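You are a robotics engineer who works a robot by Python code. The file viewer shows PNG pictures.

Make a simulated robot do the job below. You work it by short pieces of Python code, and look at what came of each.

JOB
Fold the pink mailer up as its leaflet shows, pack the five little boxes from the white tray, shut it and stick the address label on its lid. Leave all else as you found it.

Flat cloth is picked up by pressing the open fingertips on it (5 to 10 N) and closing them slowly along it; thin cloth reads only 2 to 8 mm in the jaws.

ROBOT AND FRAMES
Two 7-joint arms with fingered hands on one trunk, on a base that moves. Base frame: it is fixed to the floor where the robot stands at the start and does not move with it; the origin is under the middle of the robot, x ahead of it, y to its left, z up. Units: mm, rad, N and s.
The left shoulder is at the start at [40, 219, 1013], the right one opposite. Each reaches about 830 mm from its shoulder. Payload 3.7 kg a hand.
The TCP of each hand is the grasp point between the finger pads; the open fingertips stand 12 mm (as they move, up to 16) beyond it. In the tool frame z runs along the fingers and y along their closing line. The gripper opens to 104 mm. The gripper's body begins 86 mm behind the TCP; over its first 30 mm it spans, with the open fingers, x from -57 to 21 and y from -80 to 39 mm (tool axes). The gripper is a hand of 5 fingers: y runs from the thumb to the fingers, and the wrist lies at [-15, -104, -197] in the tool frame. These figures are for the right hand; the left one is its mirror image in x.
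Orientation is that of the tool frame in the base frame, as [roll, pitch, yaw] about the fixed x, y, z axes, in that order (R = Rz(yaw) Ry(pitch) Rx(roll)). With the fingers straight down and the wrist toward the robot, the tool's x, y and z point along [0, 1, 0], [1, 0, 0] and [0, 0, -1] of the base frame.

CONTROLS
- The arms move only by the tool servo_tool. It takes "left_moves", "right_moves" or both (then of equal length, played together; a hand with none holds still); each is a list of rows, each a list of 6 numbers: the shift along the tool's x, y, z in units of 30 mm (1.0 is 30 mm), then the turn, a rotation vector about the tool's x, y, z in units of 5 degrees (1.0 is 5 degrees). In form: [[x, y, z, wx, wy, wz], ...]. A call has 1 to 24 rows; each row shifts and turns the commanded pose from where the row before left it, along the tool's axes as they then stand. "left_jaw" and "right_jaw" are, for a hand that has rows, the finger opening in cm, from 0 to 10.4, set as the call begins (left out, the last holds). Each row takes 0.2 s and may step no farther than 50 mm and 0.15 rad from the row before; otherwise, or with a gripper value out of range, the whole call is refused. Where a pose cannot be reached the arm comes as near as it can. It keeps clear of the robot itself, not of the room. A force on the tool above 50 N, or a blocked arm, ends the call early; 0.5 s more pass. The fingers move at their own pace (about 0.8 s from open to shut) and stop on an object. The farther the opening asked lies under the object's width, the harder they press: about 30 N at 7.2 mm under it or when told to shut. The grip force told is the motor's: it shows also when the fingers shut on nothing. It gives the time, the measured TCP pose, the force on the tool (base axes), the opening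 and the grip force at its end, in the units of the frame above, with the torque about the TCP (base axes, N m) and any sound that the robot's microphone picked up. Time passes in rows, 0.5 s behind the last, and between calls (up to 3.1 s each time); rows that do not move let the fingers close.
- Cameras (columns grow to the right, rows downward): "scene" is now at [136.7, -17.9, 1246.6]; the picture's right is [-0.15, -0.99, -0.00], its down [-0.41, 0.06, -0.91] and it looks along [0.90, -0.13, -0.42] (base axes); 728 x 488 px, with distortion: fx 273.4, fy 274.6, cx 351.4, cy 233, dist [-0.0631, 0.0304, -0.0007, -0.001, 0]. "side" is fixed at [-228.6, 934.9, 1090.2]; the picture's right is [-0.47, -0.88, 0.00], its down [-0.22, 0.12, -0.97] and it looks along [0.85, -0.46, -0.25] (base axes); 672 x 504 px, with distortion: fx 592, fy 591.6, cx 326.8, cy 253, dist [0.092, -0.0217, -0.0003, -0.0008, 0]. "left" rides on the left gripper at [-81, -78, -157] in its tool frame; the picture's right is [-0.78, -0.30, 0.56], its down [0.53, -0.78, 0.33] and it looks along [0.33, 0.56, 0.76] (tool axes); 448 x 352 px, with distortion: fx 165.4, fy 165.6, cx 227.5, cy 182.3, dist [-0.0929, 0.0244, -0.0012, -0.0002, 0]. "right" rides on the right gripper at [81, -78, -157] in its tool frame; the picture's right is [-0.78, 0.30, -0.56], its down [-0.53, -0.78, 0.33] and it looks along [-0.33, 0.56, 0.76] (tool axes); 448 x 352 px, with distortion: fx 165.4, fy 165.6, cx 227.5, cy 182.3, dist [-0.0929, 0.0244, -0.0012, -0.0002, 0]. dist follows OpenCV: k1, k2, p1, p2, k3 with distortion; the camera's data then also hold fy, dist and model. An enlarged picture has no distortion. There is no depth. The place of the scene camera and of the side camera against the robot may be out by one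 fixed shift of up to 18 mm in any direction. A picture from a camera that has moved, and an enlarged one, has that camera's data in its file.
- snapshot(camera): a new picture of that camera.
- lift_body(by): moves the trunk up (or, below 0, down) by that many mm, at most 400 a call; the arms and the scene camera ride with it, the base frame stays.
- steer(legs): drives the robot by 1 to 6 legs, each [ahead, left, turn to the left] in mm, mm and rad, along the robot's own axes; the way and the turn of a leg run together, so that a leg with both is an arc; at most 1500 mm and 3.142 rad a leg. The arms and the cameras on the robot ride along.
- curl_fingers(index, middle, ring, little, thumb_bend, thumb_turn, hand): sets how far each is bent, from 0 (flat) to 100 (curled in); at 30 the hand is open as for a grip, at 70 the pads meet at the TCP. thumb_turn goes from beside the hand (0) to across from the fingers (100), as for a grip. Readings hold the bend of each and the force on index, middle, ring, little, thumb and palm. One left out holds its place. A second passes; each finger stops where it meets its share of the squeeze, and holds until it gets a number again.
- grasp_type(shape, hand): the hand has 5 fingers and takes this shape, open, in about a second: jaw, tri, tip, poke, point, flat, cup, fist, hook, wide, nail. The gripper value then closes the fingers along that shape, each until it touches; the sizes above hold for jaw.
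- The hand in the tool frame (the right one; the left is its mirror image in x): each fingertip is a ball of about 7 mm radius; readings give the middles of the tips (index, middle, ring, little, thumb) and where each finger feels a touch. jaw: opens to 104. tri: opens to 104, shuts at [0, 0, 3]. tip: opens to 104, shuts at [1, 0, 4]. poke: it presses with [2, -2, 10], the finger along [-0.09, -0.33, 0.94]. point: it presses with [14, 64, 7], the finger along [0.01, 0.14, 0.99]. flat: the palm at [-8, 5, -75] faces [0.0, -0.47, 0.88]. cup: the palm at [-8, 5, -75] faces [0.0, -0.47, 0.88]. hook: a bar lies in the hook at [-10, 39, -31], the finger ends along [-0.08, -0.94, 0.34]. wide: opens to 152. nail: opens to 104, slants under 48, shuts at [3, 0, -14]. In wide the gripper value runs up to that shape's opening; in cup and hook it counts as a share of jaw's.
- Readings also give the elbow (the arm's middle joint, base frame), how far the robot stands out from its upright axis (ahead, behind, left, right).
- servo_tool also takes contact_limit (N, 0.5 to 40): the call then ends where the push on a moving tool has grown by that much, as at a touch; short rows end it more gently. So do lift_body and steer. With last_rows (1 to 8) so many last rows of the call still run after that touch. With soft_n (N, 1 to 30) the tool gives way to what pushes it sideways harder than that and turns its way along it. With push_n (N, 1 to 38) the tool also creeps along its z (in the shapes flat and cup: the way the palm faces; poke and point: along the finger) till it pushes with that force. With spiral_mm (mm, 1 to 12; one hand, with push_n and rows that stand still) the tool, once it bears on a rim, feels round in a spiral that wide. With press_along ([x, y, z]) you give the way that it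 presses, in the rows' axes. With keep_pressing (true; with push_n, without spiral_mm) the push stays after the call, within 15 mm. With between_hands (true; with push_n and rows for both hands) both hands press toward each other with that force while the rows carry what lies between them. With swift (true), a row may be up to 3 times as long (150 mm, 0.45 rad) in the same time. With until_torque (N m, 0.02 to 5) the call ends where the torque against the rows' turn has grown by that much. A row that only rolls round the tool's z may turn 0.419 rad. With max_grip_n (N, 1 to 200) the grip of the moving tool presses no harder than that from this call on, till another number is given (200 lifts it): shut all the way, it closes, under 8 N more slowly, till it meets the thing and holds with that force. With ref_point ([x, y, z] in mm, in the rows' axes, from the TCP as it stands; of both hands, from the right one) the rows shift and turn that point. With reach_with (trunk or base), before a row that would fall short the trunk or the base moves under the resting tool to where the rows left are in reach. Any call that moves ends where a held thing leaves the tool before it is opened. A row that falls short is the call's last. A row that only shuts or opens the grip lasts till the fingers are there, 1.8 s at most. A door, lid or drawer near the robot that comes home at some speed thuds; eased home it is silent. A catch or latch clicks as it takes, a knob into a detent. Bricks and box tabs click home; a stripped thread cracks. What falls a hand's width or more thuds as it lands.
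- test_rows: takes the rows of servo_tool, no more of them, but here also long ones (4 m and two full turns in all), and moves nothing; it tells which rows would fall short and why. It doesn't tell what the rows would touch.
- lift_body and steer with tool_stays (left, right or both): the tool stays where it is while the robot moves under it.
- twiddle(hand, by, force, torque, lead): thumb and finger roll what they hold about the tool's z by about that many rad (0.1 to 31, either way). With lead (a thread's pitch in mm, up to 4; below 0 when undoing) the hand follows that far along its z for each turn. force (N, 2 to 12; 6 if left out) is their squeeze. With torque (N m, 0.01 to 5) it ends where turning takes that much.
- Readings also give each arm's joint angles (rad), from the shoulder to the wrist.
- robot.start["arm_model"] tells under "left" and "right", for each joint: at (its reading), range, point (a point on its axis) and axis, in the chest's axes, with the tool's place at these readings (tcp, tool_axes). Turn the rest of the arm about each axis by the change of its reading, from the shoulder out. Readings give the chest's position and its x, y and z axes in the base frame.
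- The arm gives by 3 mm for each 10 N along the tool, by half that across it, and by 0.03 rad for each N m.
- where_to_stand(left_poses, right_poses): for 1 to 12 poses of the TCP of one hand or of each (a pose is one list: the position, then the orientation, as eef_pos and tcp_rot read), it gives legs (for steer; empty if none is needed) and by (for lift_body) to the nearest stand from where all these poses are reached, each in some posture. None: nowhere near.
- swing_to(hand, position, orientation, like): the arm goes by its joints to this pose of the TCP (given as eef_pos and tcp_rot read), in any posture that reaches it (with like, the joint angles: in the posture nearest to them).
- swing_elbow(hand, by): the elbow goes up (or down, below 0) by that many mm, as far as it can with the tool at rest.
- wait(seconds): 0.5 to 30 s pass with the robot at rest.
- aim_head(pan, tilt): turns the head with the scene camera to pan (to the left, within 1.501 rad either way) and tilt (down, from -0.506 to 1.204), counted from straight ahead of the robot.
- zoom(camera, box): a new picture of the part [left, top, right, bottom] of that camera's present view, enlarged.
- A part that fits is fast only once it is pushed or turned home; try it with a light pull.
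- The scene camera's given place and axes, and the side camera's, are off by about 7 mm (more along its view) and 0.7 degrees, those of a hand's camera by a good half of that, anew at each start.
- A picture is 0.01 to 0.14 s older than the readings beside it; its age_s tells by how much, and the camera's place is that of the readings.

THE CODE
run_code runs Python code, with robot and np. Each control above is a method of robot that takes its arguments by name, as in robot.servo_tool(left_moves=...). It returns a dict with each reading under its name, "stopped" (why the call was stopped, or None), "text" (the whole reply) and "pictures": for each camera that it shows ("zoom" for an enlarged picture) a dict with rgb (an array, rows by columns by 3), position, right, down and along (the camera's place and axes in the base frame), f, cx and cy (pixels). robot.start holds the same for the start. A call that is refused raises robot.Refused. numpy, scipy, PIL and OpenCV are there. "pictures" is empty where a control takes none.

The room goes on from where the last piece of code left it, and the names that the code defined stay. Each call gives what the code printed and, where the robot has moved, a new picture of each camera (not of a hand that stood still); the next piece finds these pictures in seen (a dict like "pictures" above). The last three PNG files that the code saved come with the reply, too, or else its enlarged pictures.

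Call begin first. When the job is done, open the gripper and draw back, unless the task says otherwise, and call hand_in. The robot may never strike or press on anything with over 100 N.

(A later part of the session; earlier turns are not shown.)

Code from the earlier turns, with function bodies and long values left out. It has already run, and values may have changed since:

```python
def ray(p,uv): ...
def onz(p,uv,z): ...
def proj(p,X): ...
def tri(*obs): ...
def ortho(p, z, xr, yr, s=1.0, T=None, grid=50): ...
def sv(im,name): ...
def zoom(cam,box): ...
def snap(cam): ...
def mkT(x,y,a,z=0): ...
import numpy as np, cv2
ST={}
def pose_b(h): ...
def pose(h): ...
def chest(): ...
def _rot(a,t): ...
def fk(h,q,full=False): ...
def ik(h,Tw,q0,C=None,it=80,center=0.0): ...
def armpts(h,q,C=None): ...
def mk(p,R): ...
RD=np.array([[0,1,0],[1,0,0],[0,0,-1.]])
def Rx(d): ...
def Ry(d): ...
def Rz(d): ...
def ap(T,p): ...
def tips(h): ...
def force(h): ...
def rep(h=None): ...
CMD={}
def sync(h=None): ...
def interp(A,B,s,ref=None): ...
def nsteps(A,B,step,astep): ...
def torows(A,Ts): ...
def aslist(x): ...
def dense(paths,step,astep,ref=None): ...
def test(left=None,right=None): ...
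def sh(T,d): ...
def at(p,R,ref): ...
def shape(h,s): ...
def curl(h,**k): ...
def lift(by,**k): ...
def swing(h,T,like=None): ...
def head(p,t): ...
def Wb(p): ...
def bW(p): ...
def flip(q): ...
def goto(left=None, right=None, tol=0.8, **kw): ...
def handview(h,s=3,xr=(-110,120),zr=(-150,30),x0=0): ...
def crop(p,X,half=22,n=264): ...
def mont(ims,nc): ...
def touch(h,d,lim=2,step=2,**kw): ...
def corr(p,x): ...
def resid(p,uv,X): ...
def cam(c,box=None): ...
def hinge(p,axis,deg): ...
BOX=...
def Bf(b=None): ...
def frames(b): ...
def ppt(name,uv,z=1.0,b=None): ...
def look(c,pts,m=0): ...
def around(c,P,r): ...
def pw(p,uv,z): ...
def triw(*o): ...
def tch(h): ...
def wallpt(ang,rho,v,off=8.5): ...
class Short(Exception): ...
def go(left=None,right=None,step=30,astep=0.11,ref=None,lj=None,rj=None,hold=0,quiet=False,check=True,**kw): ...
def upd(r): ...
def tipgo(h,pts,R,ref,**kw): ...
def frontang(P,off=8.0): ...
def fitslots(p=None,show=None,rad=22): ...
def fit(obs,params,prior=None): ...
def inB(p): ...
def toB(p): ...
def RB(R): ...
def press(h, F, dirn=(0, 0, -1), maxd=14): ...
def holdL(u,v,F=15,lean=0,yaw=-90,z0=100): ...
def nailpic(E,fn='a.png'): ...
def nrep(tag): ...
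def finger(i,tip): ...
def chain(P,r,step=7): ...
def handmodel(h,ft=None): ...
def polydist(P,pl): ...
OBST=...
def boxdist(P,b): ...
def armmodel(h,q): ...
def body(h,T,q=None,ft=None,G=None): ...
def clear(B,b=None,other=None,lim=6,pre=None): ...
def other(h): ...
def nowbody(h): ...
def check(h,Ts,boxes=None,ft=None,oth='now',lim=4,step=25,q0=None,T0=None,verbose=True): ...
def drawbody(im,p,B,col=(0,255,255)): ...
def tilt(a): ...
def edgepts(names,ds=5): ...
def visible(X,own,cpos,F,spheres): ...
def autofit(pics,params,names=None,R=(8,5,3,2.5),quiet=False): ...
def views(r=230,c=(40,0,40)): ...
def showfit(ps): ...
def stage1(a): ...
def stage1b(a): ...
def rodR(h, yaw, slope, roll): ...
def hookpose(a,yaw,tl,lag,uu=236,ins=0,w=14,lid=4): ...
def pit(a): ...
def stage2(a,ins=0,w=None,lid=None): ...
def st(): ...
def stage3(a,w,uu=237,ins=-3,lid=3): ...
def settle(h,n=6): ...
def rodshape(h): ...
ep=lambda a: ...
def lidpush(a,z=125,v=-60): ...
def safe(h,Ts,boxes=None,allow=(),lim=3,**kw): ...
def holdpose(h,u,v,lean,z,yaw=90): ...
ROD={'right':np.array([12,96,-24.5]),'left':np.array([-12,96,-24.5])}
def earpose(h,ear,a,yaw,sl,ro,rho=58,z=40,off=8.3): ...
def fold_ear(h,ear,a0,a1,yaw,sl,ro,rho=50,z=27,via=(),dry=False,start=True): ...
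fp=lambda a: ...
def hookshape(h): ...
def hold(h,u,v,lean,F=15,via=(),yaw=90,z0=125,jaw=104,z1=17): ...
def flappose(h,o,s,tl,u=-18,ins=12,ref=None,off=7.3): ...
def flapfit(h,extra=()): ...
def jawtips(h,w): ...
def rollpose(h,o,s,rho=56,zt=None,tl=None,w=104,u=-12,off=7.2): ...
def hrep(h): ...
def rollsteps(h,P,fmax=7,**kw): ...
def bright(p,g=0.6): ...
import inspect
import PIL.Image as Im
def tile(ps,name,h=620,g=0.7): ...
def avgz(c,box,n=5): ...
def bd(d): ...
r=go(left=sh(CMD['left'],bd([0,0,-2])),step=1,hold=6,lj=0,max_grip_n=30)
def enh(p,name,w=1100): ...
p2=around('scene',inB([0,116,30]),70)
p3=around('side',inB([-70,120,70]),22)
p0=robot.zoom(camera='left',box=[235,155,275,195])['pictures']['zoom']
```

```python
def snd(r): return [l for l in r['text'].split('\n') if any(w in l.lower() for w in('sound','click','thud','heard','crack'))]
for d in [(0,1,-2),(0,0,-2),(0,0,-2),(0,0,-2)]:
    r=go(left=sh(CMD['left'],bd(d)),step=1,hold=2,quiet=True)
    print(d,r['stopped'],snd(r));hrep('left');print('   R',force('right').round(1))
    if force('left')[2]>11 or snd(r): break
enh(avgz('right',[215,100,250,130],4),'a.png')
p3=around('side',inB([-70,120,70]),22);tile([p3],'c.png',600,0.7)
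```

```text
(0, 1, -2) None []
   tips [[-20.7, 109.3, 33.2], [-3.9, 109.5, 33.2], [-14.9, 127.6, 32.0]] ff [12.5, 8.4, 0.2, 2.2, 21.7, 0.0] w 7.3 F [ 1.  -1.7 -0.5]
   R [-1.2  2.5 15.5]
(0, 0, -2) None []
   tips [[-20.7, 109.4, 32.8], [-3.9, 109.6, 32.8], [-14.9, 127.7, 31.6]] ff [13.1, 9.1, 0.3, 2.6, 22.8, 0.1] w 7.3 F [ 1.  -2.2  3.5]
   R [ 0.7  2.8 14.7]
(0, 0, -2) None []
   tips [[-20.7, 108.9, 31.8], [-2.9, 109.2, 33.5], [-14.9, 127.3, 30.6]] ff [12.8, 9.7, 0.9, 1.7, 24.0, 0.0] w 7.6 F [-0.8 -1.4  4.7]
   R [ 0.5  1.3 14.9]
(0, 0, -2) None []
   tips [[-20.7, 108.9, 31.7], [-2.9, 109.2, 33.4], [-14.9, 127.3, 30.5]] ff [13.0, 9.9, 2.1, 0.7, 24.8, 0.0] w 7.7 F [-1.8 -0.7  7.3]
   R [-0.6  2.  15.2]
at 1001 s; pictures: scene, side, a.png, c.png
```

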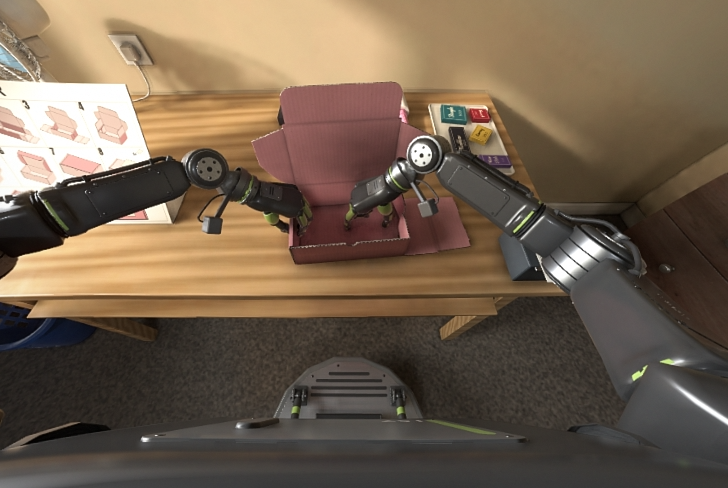

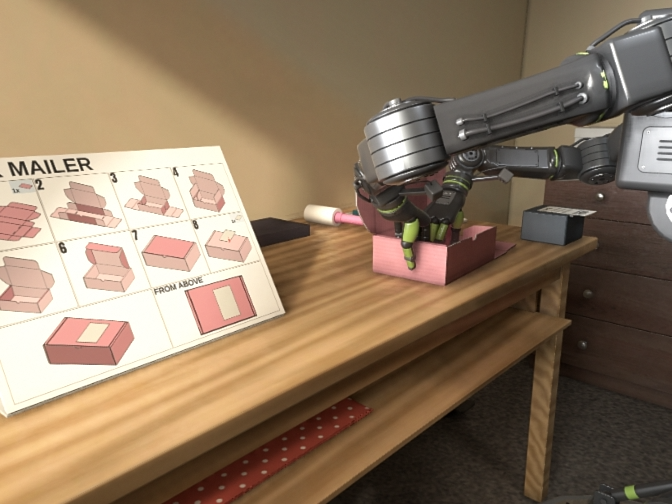

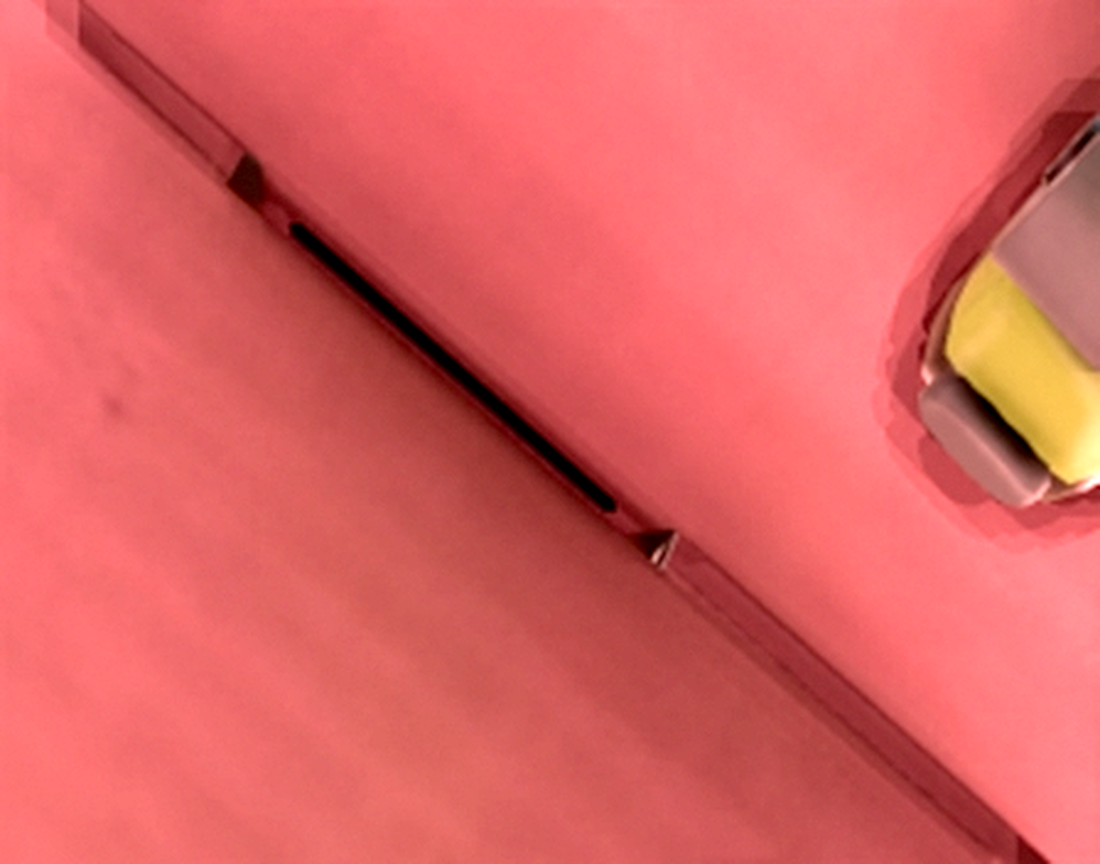

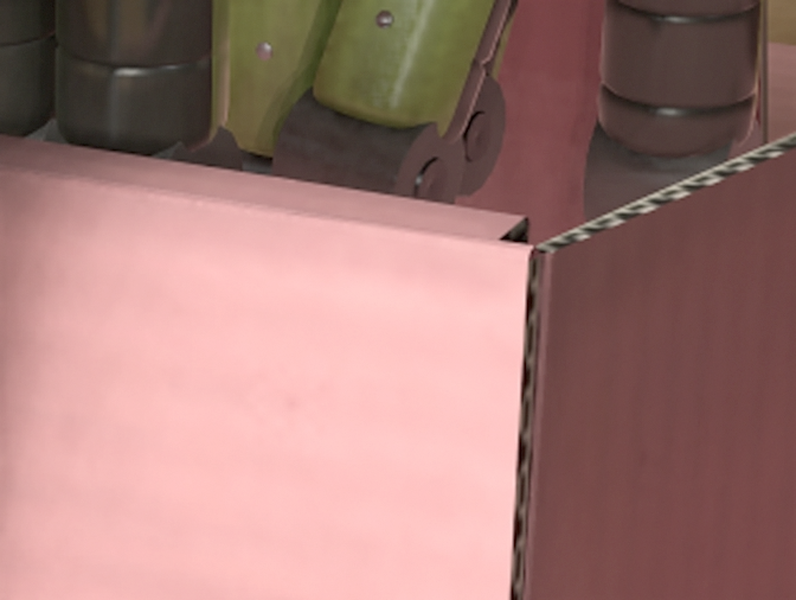

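```python
r=go(left=sh(CMD['left'],bd([0,0,4])),step=2,hold=1,quiet=True);hrep('left')
r=go(left=CMD['left'],lj=14,hold=4,quiet=True);print(snd(r));hrep('left')
enh(avgz('right',[215,100,250,130],4),'a.png')
r=go(left=CMD['left'],lj=26,hold=4,quiet=True);print(snd(r));hrep('left')
enh(avgz('right',[215,100,250,130],4),'b.png')
p3=around('side',inB([-70,120,70]),22);tile([p3],'c.png',600,0.7)
```

```text
tips [[-20.8, 109.0, 32.0], [-3.0, 109.2, 33.7], [-15.0, 127.3, 30.8]] ff [12.8, 9.8, 2.4, 1.6, 24.0, 0.0] w 7.6 F [-0.8 -3.   1.8]
  >> heard: click, click
['heard: click, click']
   tips [[-22.1, 104.9, 30.7], [-2.4, 105.5, 29.9], [-14.3, 130.8, 29.6]] ff [0.1, 0.1, 0.2, 0.1, 0.0, 0.0] w 14.1 F [-1.   1.1 -0.4]
[]
   tips [[-19.2, 98.1, 29.8], [-1.9, 98.0, 30.3], [-14.5, 138.5, 28.1]] ff [0.0, 0.1, 0.0, 0.1, 0.0, 0.0] w 27.9 F [-0.3 -0.1  0.4]
at 1006 s; pictures: scene, left, side, a.png, b.png, c.png
```

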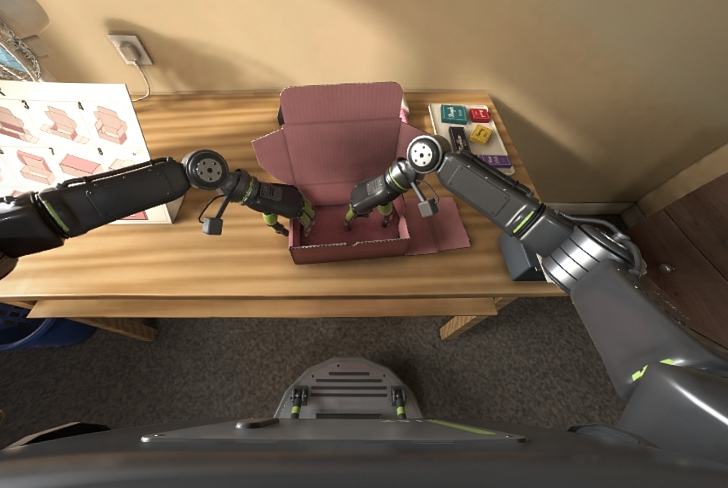

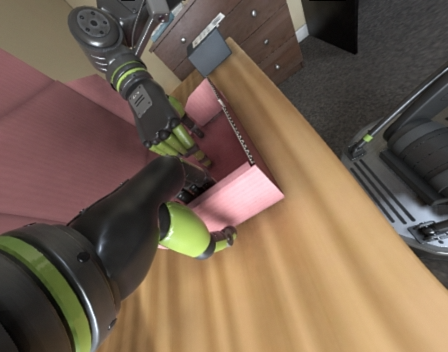

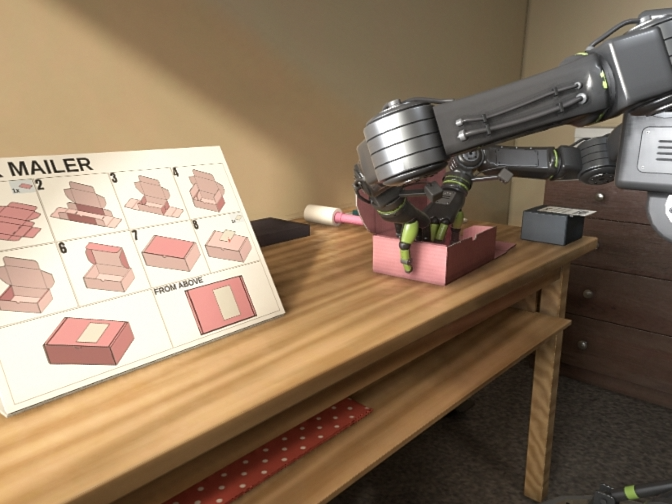

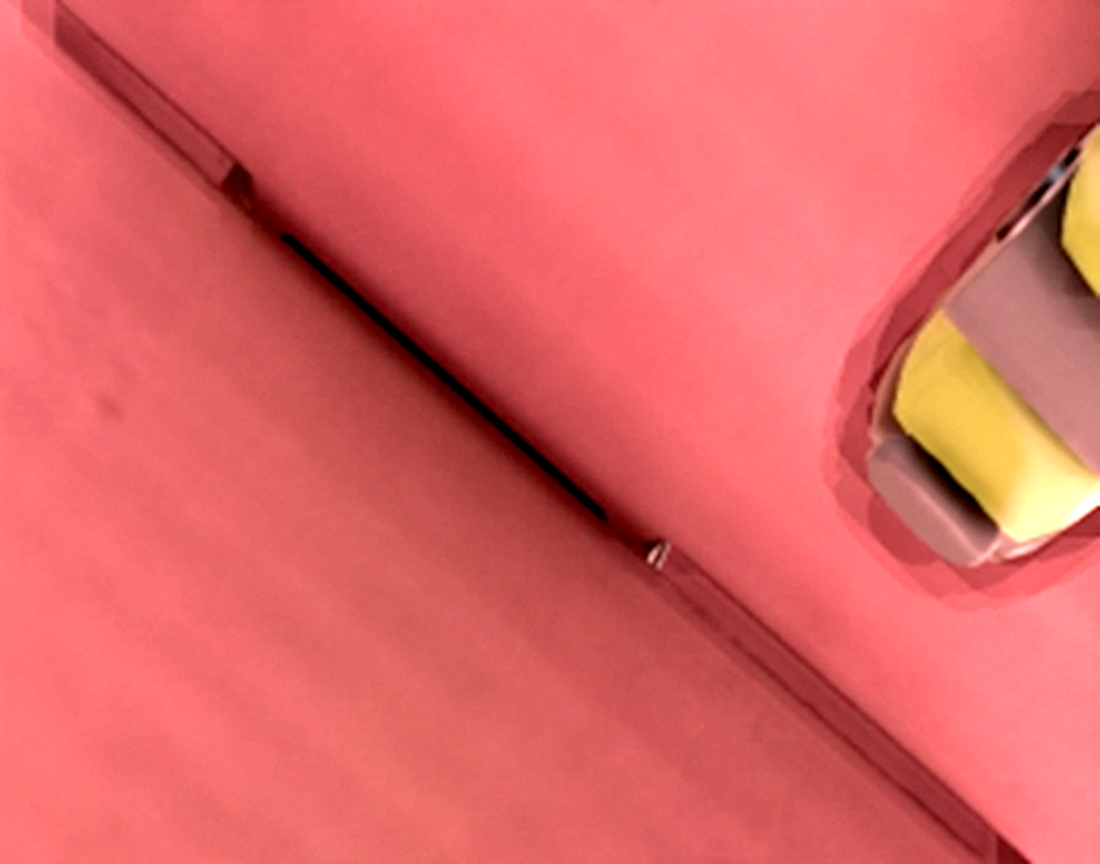

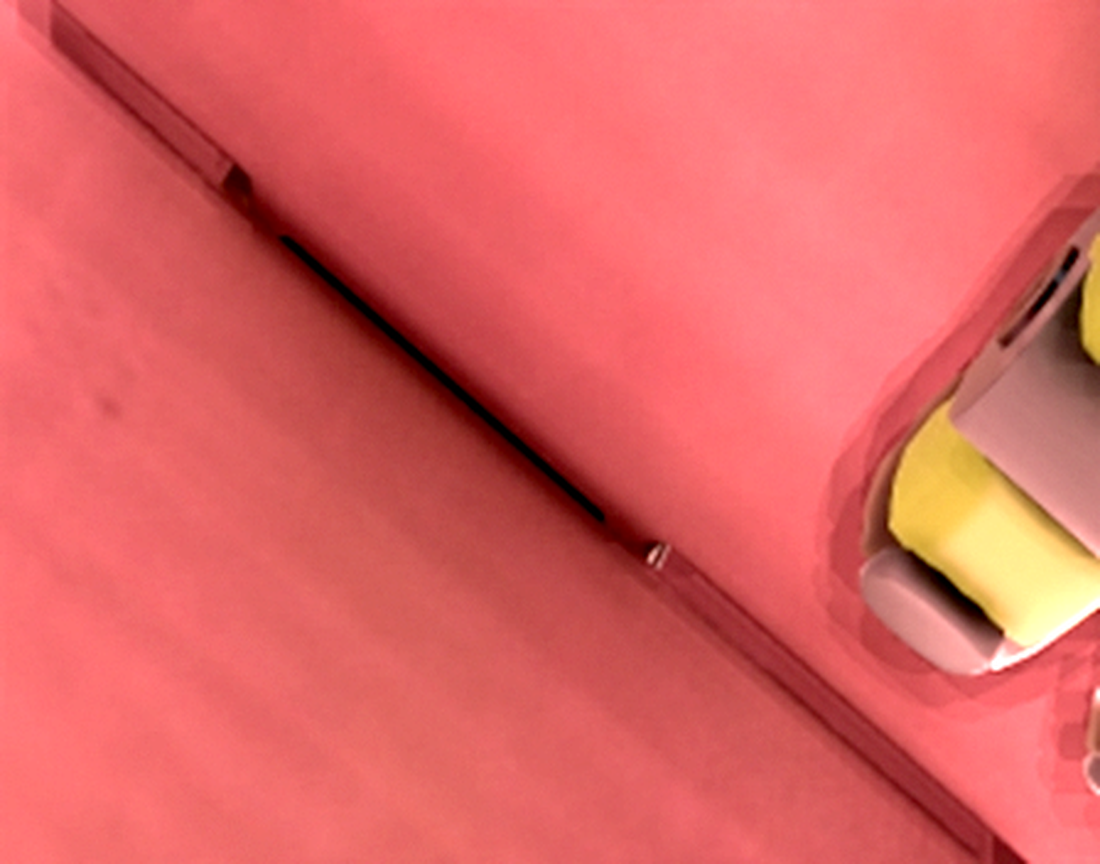

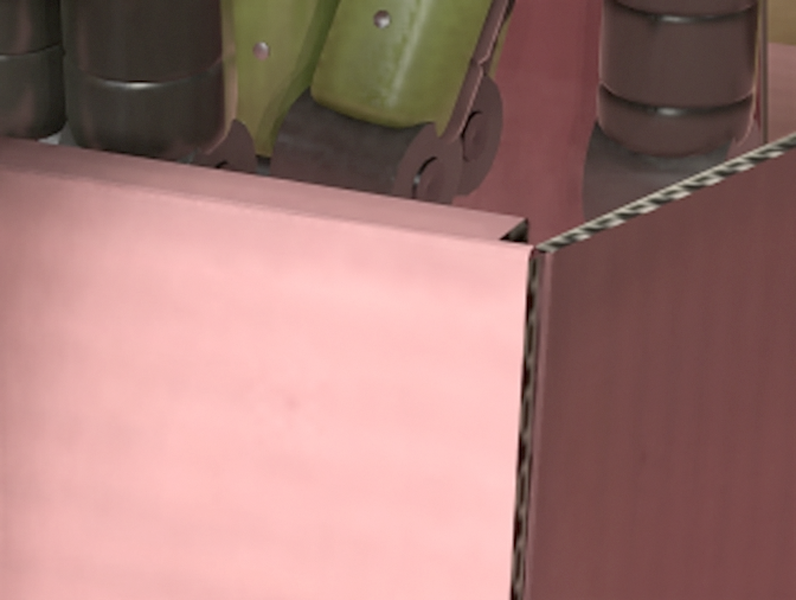

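```python
BOX.update(oL=90,sL=85,iL=95)
sync('left')
r=go(left=CMD['left'],lj=56,hold=3,quiet=True,max_grip_n=10)
T=CMD['left']
r=go(left=[sh(T,bd([0,0,30])),sh(T,bd([0,0,95]))],step=15);print(r['stopped']);hrep('left')
r=go(right=[sh(CMD['right'],[0,0,20]),sh(CMD['right'],[0,0,120])],step=15);print(r['stopped'])
sync('left');sync('right')
T=CMD['left'];goto(left=sh(T,bd([-30,110,30])))
ps=views()
print(type(ps),len(ps))
autofit(ps,['u','v','yaw','front','back','lid','wL','wR','eFR','eBR','oR','oL'])
showfit(ps)
```

```text
None
   tips [[-18.6, 83.3, 125.5], [-1.1, 83.3, 125.9], [-12.4, 154.7, 120.1]] ff [0.0, 0.1, 0.0, 0.1, 0.0, 0.1] w 55.3 F [-1.4  0.7 -0.9]
  >> stopped in row 4 (right hand): the held thing left the tool; the commanded pose is now the measured one
stopped in row 4 (right hand): the held thing left the tool; the commanded pose is now the measured one
<class 'tuple'> 2
fit {'u': 20.1, 'v': 0.0, 'yaw': 5.9, 'front': 89.9, 'back': 87.9, 'lid': -3.0, 'wL': 0.8, 'wR': 21.5, 'eFR': 90.9, 'eBR': 83.7, 'oR': 1.7, 'oL': 89.7} n 461 med 0.35
at 1012 s; pictures: scene, right, left, side, a.png, b.png
```

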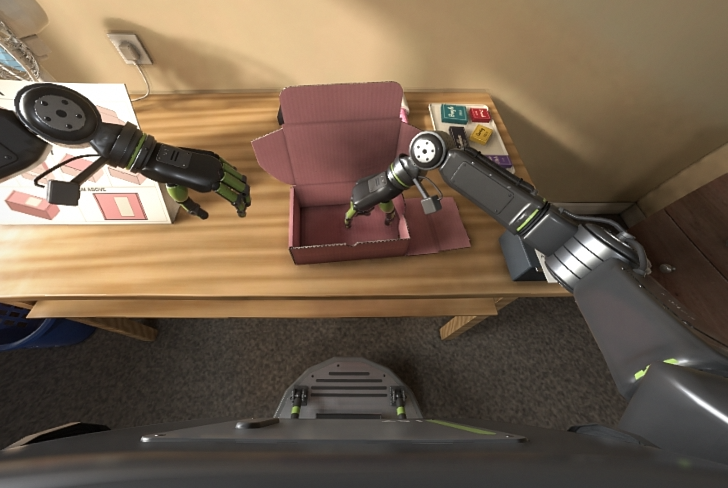

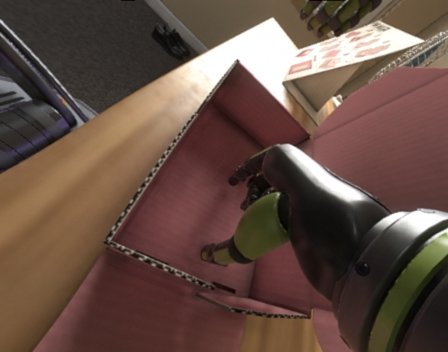

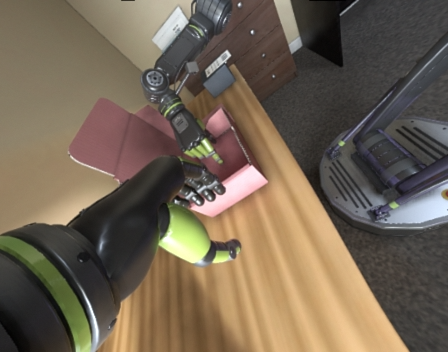

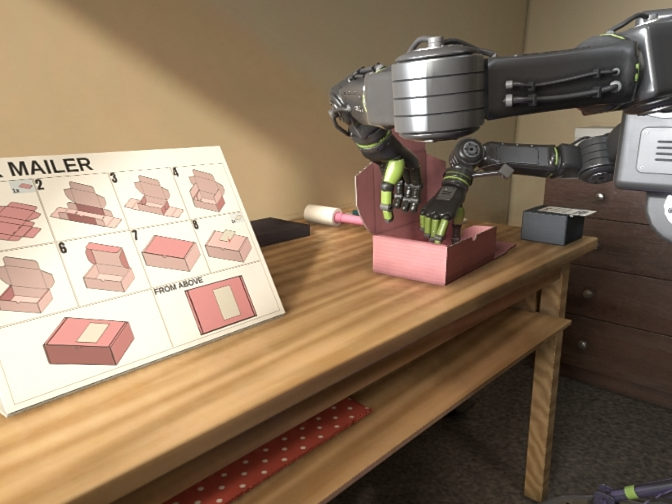

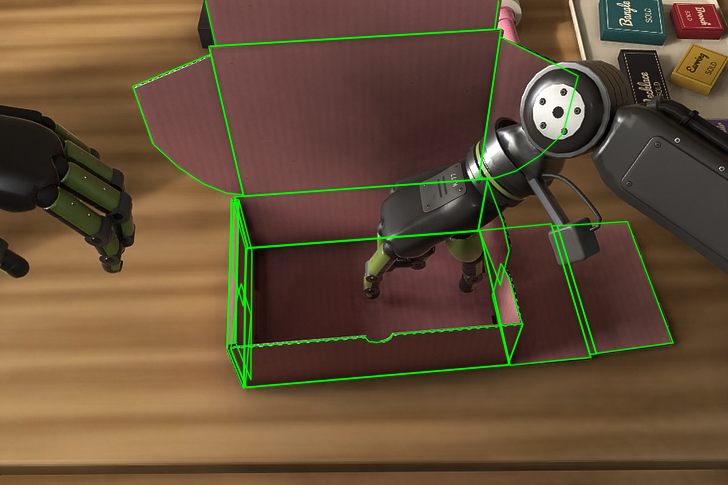

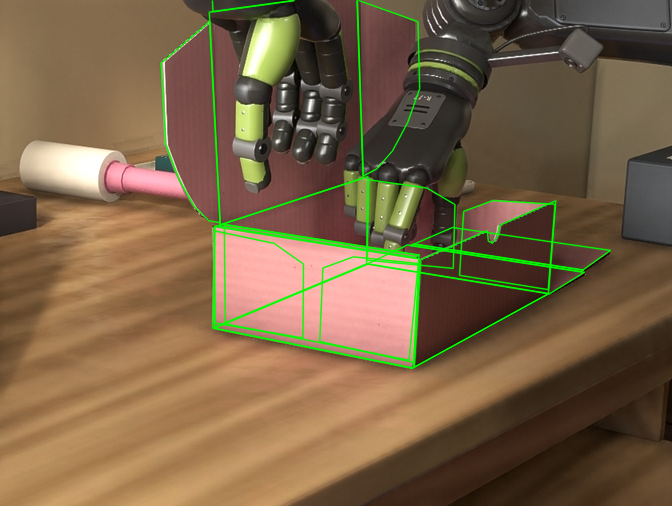

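```python
sync('right')
T=CMD['right'];Ts=[sh(T,[0,0,115]),sh(T,bd([-30,-90,135]))]
goto(right=Ts)
print(OBST)
for n in ['RP','TP','RH','thL','TIPC','ROD']:
    print(n, np.round(globals()[n],2) if n in globals() else None)
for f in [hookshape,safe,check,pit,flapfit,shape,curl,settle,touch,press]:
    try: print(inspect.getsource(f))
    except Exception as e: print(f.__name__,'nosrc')
```

```text
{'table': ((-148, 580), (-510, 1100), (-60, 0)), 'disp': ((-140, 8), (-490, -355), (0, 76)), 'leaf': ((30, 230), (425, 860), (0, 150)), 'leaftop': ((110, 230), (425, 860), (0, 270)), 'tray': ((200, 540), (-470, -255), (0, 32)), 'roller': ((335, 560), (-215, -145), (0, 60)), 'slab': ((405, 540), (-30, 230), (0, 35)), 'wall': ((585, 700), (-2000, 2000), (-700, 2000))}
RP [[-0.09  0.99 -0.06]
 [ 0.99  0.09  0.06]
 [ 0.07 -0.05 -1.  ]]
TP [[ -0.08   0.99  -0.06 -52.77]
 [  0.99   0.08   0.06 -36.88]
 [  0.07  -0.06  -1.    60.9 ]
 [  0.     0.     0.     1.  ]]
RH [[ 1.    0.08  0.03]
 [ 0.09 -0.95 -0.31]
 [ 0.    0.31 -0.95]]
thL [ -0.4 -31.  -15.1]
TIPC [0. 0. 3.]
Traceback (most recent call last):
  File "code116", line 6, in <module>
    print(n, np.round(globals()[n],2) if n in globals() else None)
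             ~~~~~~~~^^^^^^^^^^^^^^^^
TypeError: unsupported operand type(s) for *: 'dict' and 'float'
at 1015 s; pictures: scene, right, side
```

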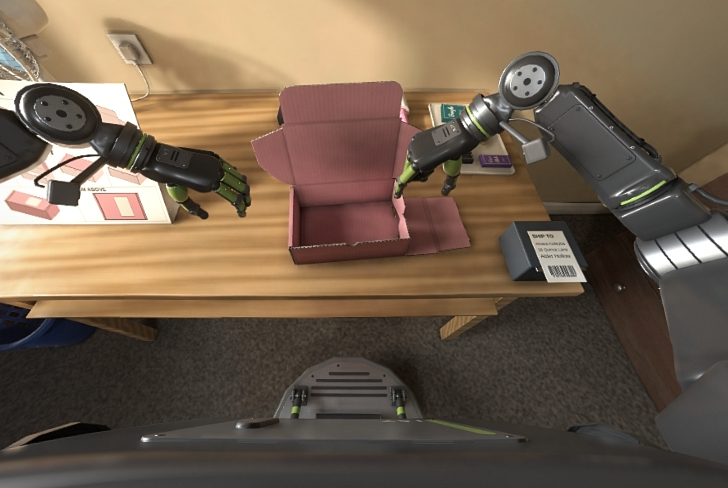

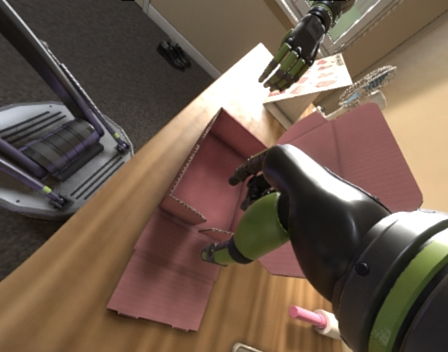

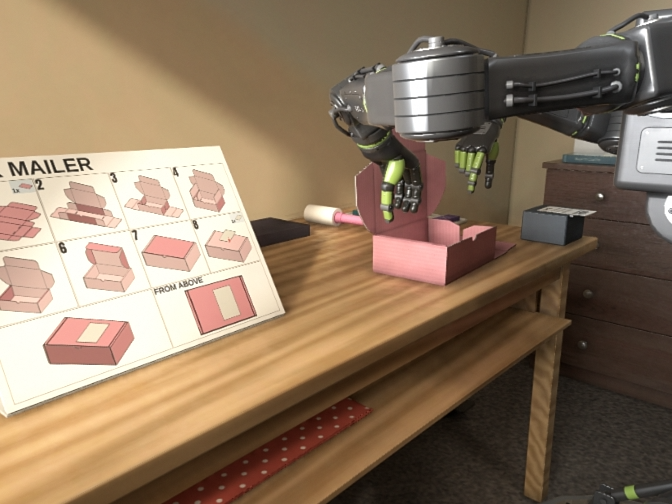

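```python
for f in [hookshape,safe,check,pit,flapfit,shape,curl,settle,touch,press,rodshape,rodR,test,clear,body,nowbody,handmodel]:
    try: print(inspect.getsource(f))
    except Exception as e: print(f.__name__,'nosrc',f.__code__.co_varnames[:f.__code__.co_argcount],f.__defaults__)
print(ROD)
ps=views()
autofit(ps,['u','v','yaw','front','back','lid','wL','wR','eFR','eBR','oR','oL','tuck'])
showfit(ps)
```

```text
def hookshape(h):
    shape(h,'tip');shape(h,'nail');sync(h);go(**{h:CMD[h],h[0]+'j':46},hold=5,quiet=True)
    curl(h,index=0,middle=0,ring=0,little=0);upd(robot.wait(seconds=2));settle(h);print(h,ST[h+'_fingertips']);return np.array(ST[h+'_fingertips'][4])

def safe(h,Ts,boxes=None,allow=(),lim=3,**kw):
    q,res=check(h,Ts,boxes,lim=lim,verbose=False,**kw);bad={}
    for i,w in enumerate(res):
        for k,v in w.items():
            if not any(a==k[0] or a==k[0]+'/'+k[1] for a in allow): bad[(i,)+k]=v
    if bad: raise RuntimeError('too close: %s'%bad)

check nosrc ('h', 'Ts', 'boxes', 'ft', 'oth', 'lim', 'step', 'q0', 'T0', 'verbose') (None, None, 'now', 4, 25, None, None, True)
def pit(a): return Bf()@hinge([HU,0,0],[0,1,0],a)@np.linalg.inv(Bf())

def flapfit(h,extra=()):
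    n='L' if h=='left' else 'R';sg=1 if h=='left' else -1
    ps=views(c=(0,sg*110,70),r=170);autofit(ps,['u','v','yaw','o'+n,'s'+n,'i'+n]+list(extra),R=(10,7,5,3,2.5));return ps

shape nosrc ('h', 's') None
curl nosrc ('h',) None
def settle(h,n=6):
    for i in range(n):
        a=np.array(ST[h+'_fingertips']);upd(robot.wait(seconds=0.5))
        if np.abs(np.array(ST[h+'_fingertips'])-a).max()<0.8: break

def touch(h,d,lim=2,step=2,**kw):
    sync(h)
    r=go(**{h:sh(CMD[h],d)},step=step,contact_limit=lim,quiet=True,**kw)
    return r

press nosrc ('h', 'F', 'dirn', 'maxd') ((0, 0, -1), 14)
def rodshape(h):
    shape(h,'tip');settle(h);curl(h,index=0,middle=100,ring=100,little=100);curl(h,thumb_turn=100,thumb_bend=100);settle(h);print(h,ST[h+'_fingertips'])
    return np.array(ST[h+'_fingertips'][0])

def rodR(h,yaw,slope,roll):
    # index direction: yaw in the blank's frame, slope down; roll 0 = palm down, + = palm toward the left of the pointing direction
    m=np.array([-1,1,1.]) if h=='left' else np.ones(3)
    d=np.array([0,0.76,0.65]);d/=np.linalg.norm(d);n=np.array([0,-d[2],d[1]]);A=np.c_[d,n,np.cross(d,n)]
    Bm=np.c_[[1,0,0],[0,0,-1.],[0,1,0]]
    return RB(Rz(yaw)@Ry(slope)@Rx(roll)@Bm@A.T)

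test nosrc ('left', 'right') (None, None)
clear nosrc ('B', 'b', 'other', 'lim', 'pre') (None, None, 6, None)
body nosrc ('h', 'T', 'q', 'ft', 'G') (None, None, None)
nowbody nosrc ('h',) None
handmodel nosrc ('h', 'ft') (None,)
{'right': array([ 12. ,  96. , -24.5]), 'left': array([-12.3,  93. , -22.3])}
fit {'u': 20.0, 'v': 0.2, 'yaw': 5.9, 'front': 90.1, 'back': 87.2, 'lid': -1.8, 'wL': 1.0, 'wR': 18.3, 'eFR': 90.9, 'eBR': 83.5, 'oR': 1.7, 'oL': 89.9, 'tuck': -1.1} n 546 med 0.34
at 1015 s; pictures: a.png, b.png
```

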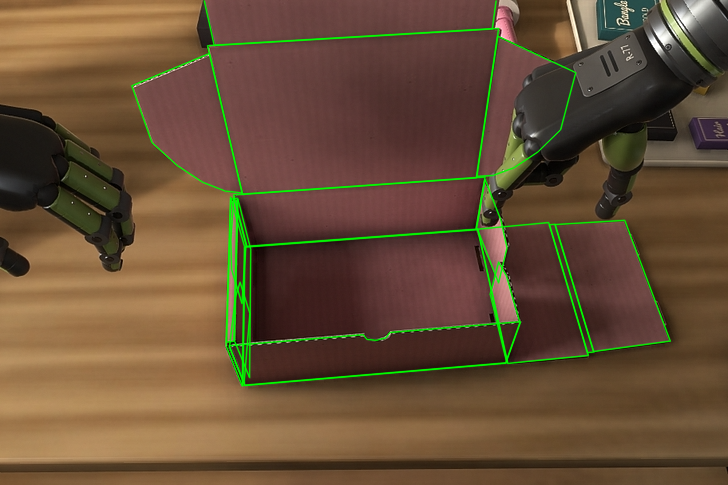

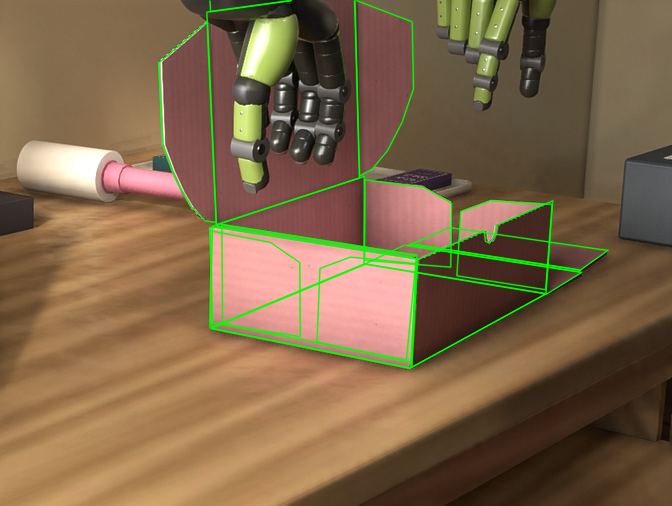

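```python
RH=RB(Rz(90)@Ry(-18)@RD)
T=at(inB([-18,-270,150]),RH,[0,-31,-15])
safe('right',[T]);goto(right=T)
thR=hookshape('right')
shape('left','tri');sync('left');go(left=CMD['left'],lj=45,hold=3,quiet=True);settle('left')
print(ST['left_fingertips'])
RP=RB(Rx(-4)@Ry(3)@RD);TP=mk(inB([-79.2,27,62]),RP)
q,res=check('left',[sh(TP,[-20,60,100]),sh(TP,[0,0,60]),TP],lim=12)
q,res=check('right',[at(inB([-18,-298,60]),RH,thR),at(inB([-18,-298,16]),RH,thR)],lim=25)
```

```text
right [[9.9, 82.9, -15.4], [-10.6, 57.6, -6.7], [-28.6, 44.5, -11.9], [-43.2, 34.0, -25.2], [1.6, -30.4, -15.3]]
[[-8.4, 30.2, 4.0], [8.1, 29.9, 4.9], [24.8, -7.2, -54.3], [35.3, -8.0, -61.6], [0.3, -30.8, 3.3]]
0 q [ 1.4   0.63 -1.46  2.41  0.89 -1.77  1.8 ] margin 0.07  {}
1 q [ 1.34  0.42 -1.55  2.22  0.76 -1.75  1.83] margin 0.16  {}
2 q [ 1.24  0.42 -1.67  2.16  0.6  -1.65  1.85] margin 0.29  {'ring/front': 10.6}
0 q [ 0.8   0.82 -0.74  1.15  1.99 -1.53 -1.58] margin 0.47  {}
1 q [ 0.76  0.76 -0.76  1.05  1.97 -1.51 -1.68] margin 0.49  {'thumb/table': 1.4, 'thumb/iR': 13.1}
at 1032 s; pictures: scene, right, left, side
```

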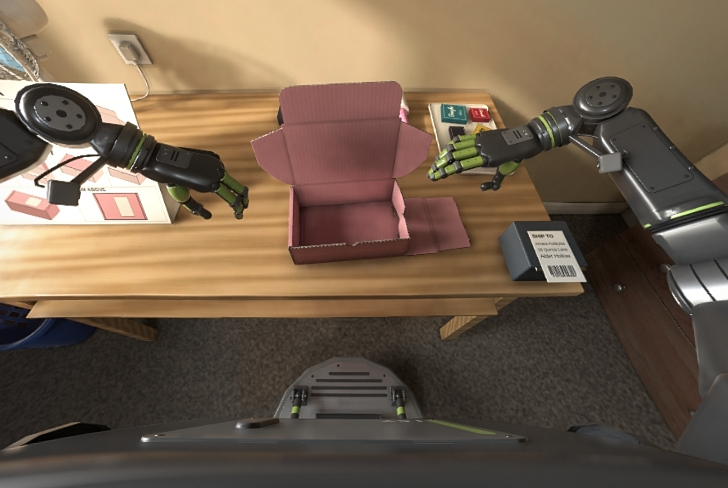

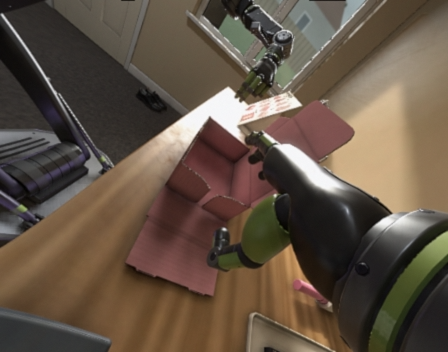

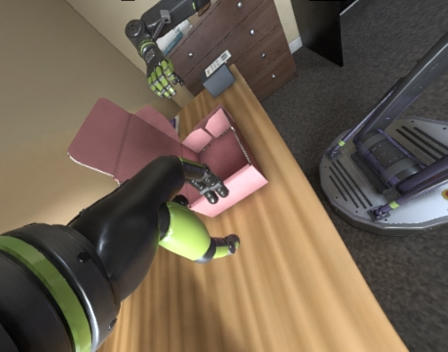

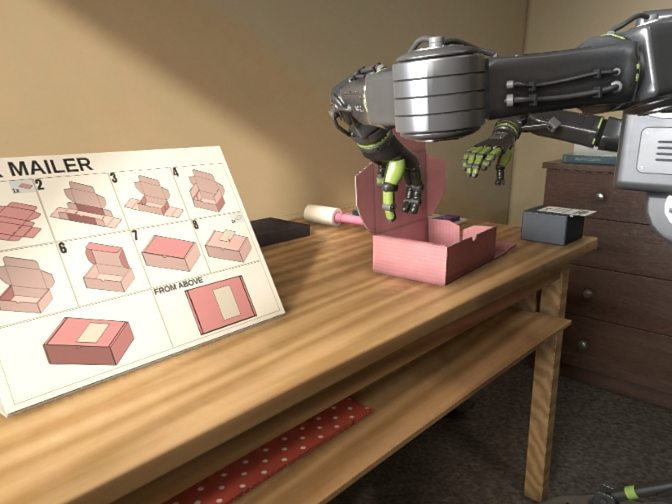

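```python
for i in range(3):
    curl('right',index=0,middle=0,ring=0,little=0);upd(robot.wait(seconds=1.5));settle('right')
    print(ST['right_fingertips'],ST['right_bend'])
    if max(ST['right_bend'][:4])<4: break
thR=np.array(ST['right_fingertips'][4])
Ts=[sh(TP,[10,70,85]),sh(TP,[0,0,50])]
q,res=check('left',Ts+[TP]+[pit(a)@TP for a in(8,16)],lim=8)
goto(left=Ts)
goto(left=TP,step=10)
hrep('left')
ps=views(r=130,c=(-79,27,70));showfit(ps)
```

```text
[[10.6, 93.5, -23.2], [-11.0, 106.3, -19.1], [-31.1, 91.7, -18.8], [-53.5, 75.2, -35.2], [1.6, -30.4, -15.3]] [2.0, 0.0, 6.0, 0.0, 39.0, 100.0]
[[10.6, 93.5, -23.2], [-11.0, 106.3, -19.1], [-32.6, 98.2, -23.6], [-53.0, 75.8, -35.4], [1.6, -30.4, -15.3]] [2.0, 0.0, 0.0, 0.0, 39.0, 100.0]
0 q [ 1.37  0.68 -1.47  2.32  0.83 -1.68  1.69] margin 0.15  {}
1 q [ 1.3   0.42 -1.55  2.21  0.73 -1.74  1.83] margin 0.21  {}
2 q [ 1.22  0.42 -1.65  2.16  0.59 -1.66  1.84] margin 0.3  {}
3 q [ 1.27  0.44 -1.54  2.08  0.82 -1.62  1.73] margin 0.39  {}
4 q [ 1.31  0.45 -1.46  1.96  1.04 -1.6   1.61] margin 0.41  {}
   tips [[-49.3, 18.2, 55.0], [-49.7, 34.6, 53.0], [-110.2, 27.0, 58.3]] ff [0.1, 0.0, 0.1, 0.0, 0.0, 0.1] w 43.8 F [ 0.6 -0.2 -0.2]
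at 1051 s; pictures: scene, left, side, a.png, b.png
```

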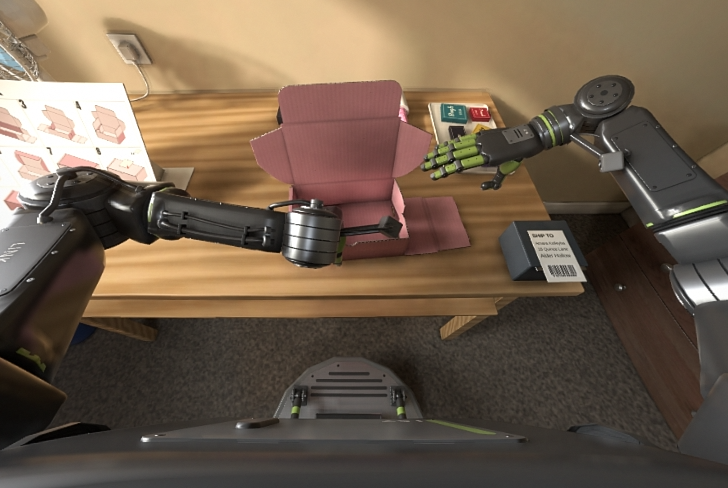

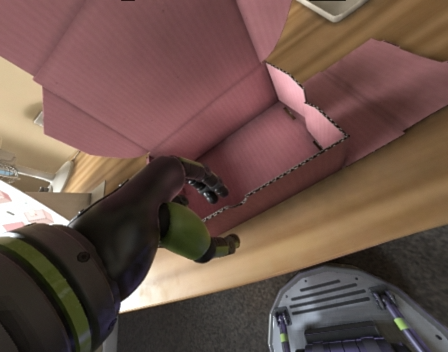

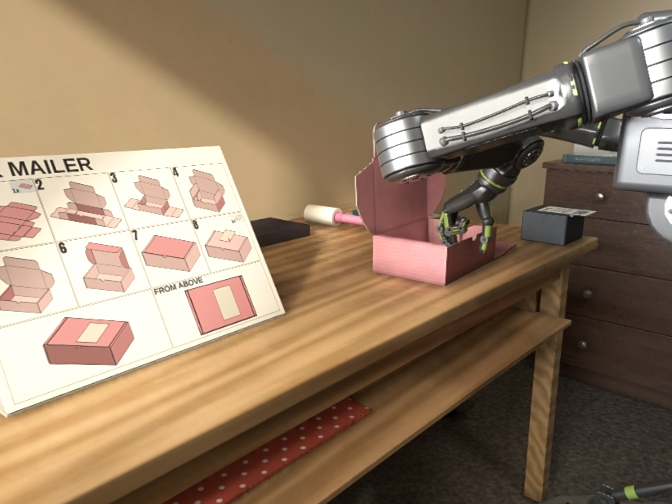

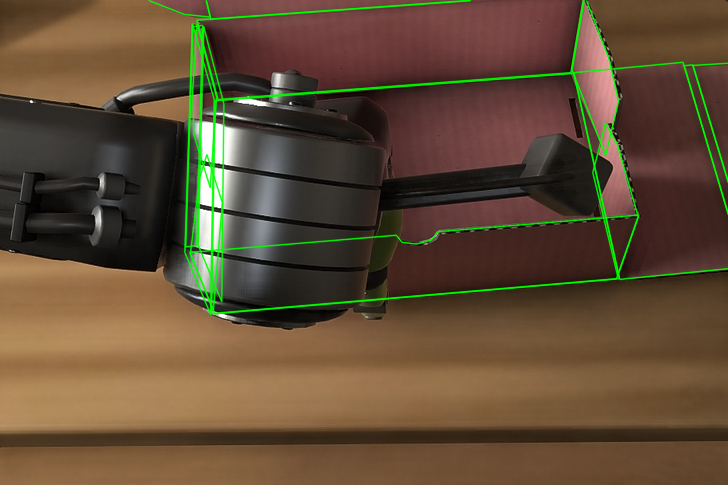

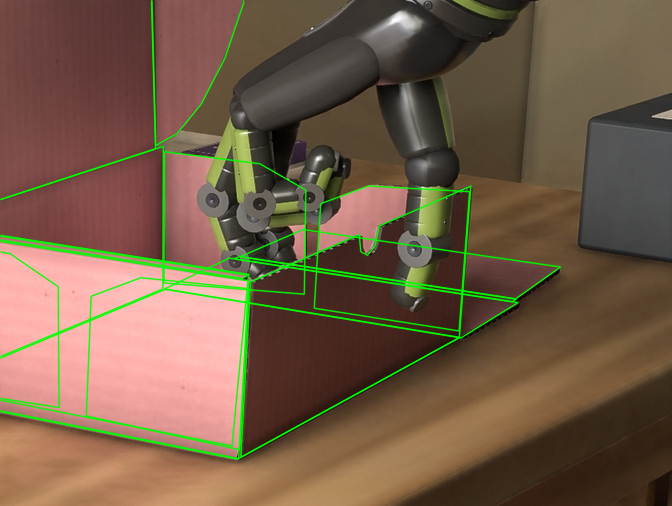

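```python
r=go(left=CMD['left'],lj=0,hold=6,max_grip_n=8);hrep('left')
TP=CMD['left'].copy()
for a in (4,8,12,16):
    r=go(left=pit(a)@TP,step=4,astep=0.03,quiet=True);print(a,r['stopped']);hrep('left')
    if r['stopped'] or np.linalg.norm(force('left'))>6: break
BOX0=dict(BOX);BOX['pitch']=16
print(ppt('iR',(-18,-278.5),0).round(1), ppt('iR',(-18,-278.5),0,BOX0).round(1))
ps=views(r=200,c=(-20,-130,60));showfit(ps)
```

```text
tips [[-76.1, 18.0, 56.2], [-74.0, 36.9, 57.1], [-87.9, 26.5, 57.6]] ff [6.3, 1.4, 0.1, 0.0, 7.6, 0.0] w 0.3 F [-0.3  0.7 -0.5]
4 None
   tips [[-70.4, 17.3, 68.5], [-67.0, 34.7, 67.9], [-82.0, 25.9, 70.8]] ff [5.8, 1.8, 0.0, 0.1, 7.7, 0.0] w 0.3 F [ 0.4  0.2 -0.3]
8 None
   tips [[-64.9, 18.1, 78.3], [-61.6, 35.4, 77.4], [-76.4, 26.7, 81.3]] ff [5.8, 1.7, 0.0, 0.0, 7.4, 0.1] w 0.3 F [-0.1 -0.4  0. ]
12 None
   tips [[-60.7, 15.2, 88.6], [-56.9, 33.7, 86.9], [-71.3, 24.9, 92.0]] ff [6.1, 1.7, 0.2, 0.0, 7.5, 0.0] w 0.3 F [-0.4  0.1  0. ]
16 None
   tips [[-54.8, 15.6, 101.9], [-51.1, 34.8, 99.5], [-65.0, 25.4, 106.0]] ff [5.9, 1.7, 0.0, 0.1, 8.0, 0.1] w 0.3 F [-1.7  0.5  0.5]
[  35.9 -278.1   32.5] [  30.5 -278.6    5.9]
at 1058 s; pictures: scene, left, side, a.png, b.png
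```

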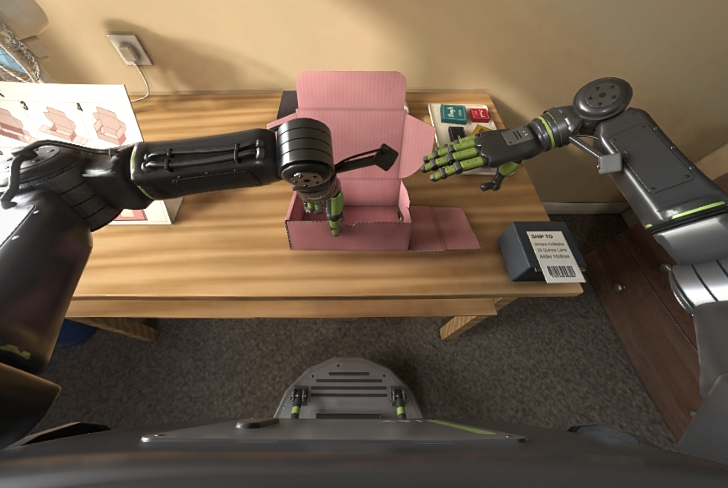

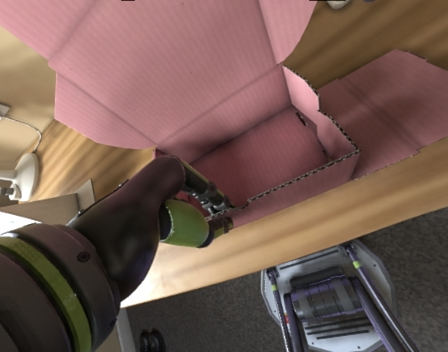

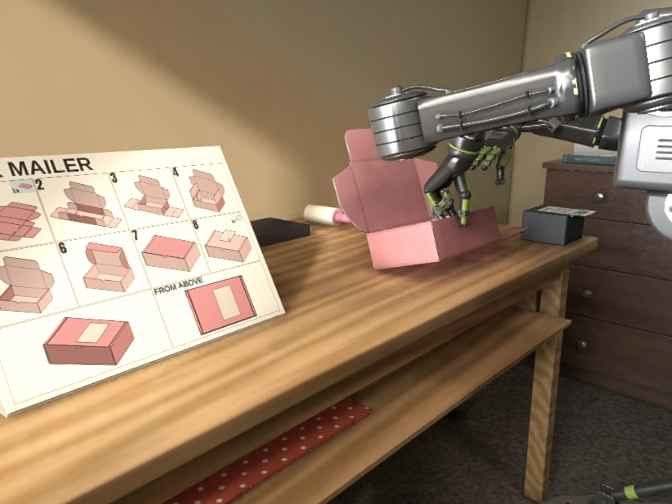

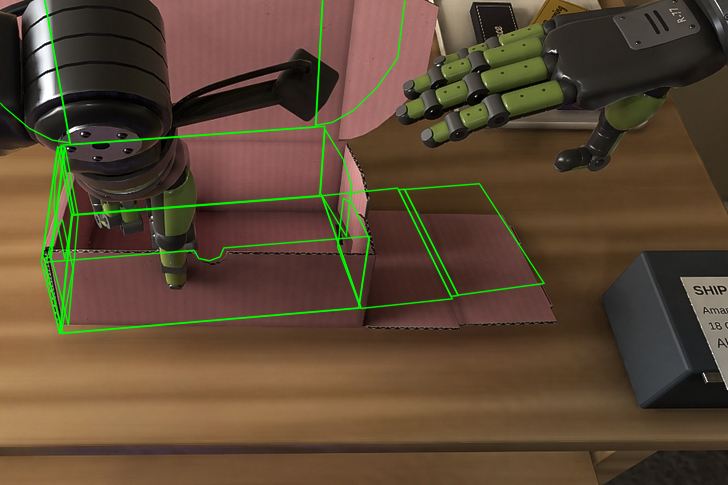

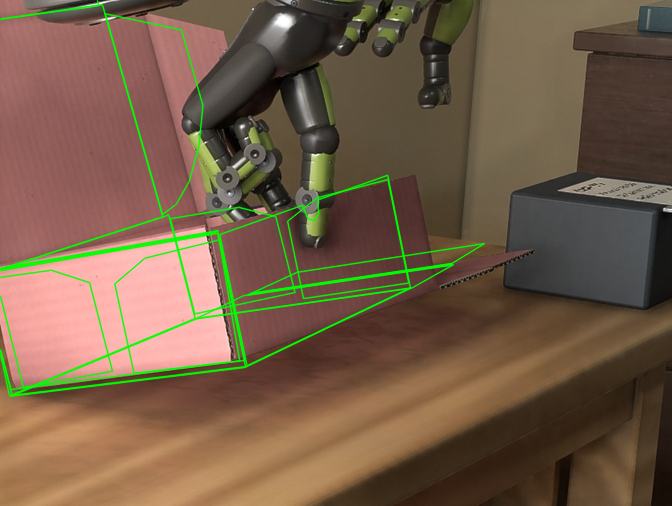

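```python
BOX.update(yaw=0,u=24,v=-12)
ps=views(r=230,c=(20,-60,70))
autofit(ps,['u','v','yaw','pitch','roll'],R=(14,10,7,5))
autofit(ps,['u','v','yaw','pitch','roll','front','back','lid','wL','wR','eFR','eBR','oR'],R=(6,4,3,2.5))
showfit(ps)
print(ppt('iR',(-18,-278.5),0).round(1))
```

```text
fit {'u': 14.4, 'v': -7.0, 'yaw': -0.5, 'pitch': 17.2, 'roll': -0.0} n 430 med 0.41
fit {'u': 14.2, 'v': -7.0, 'yaw': -0.5, 'pitch': 17.0, 'roll': 0.1, 'front': 91.4, 'back': 86.9, 'lid': -1.1, 'wL': 0.1, 'wR': 17.2, 'eFR': 91.3, 'eBR': 83.6, 'oR': 1.6} n 417 med 0.29
[  -0.6 -285.3   33.3]
at 1058 s; pictures: a.png, b.png
```

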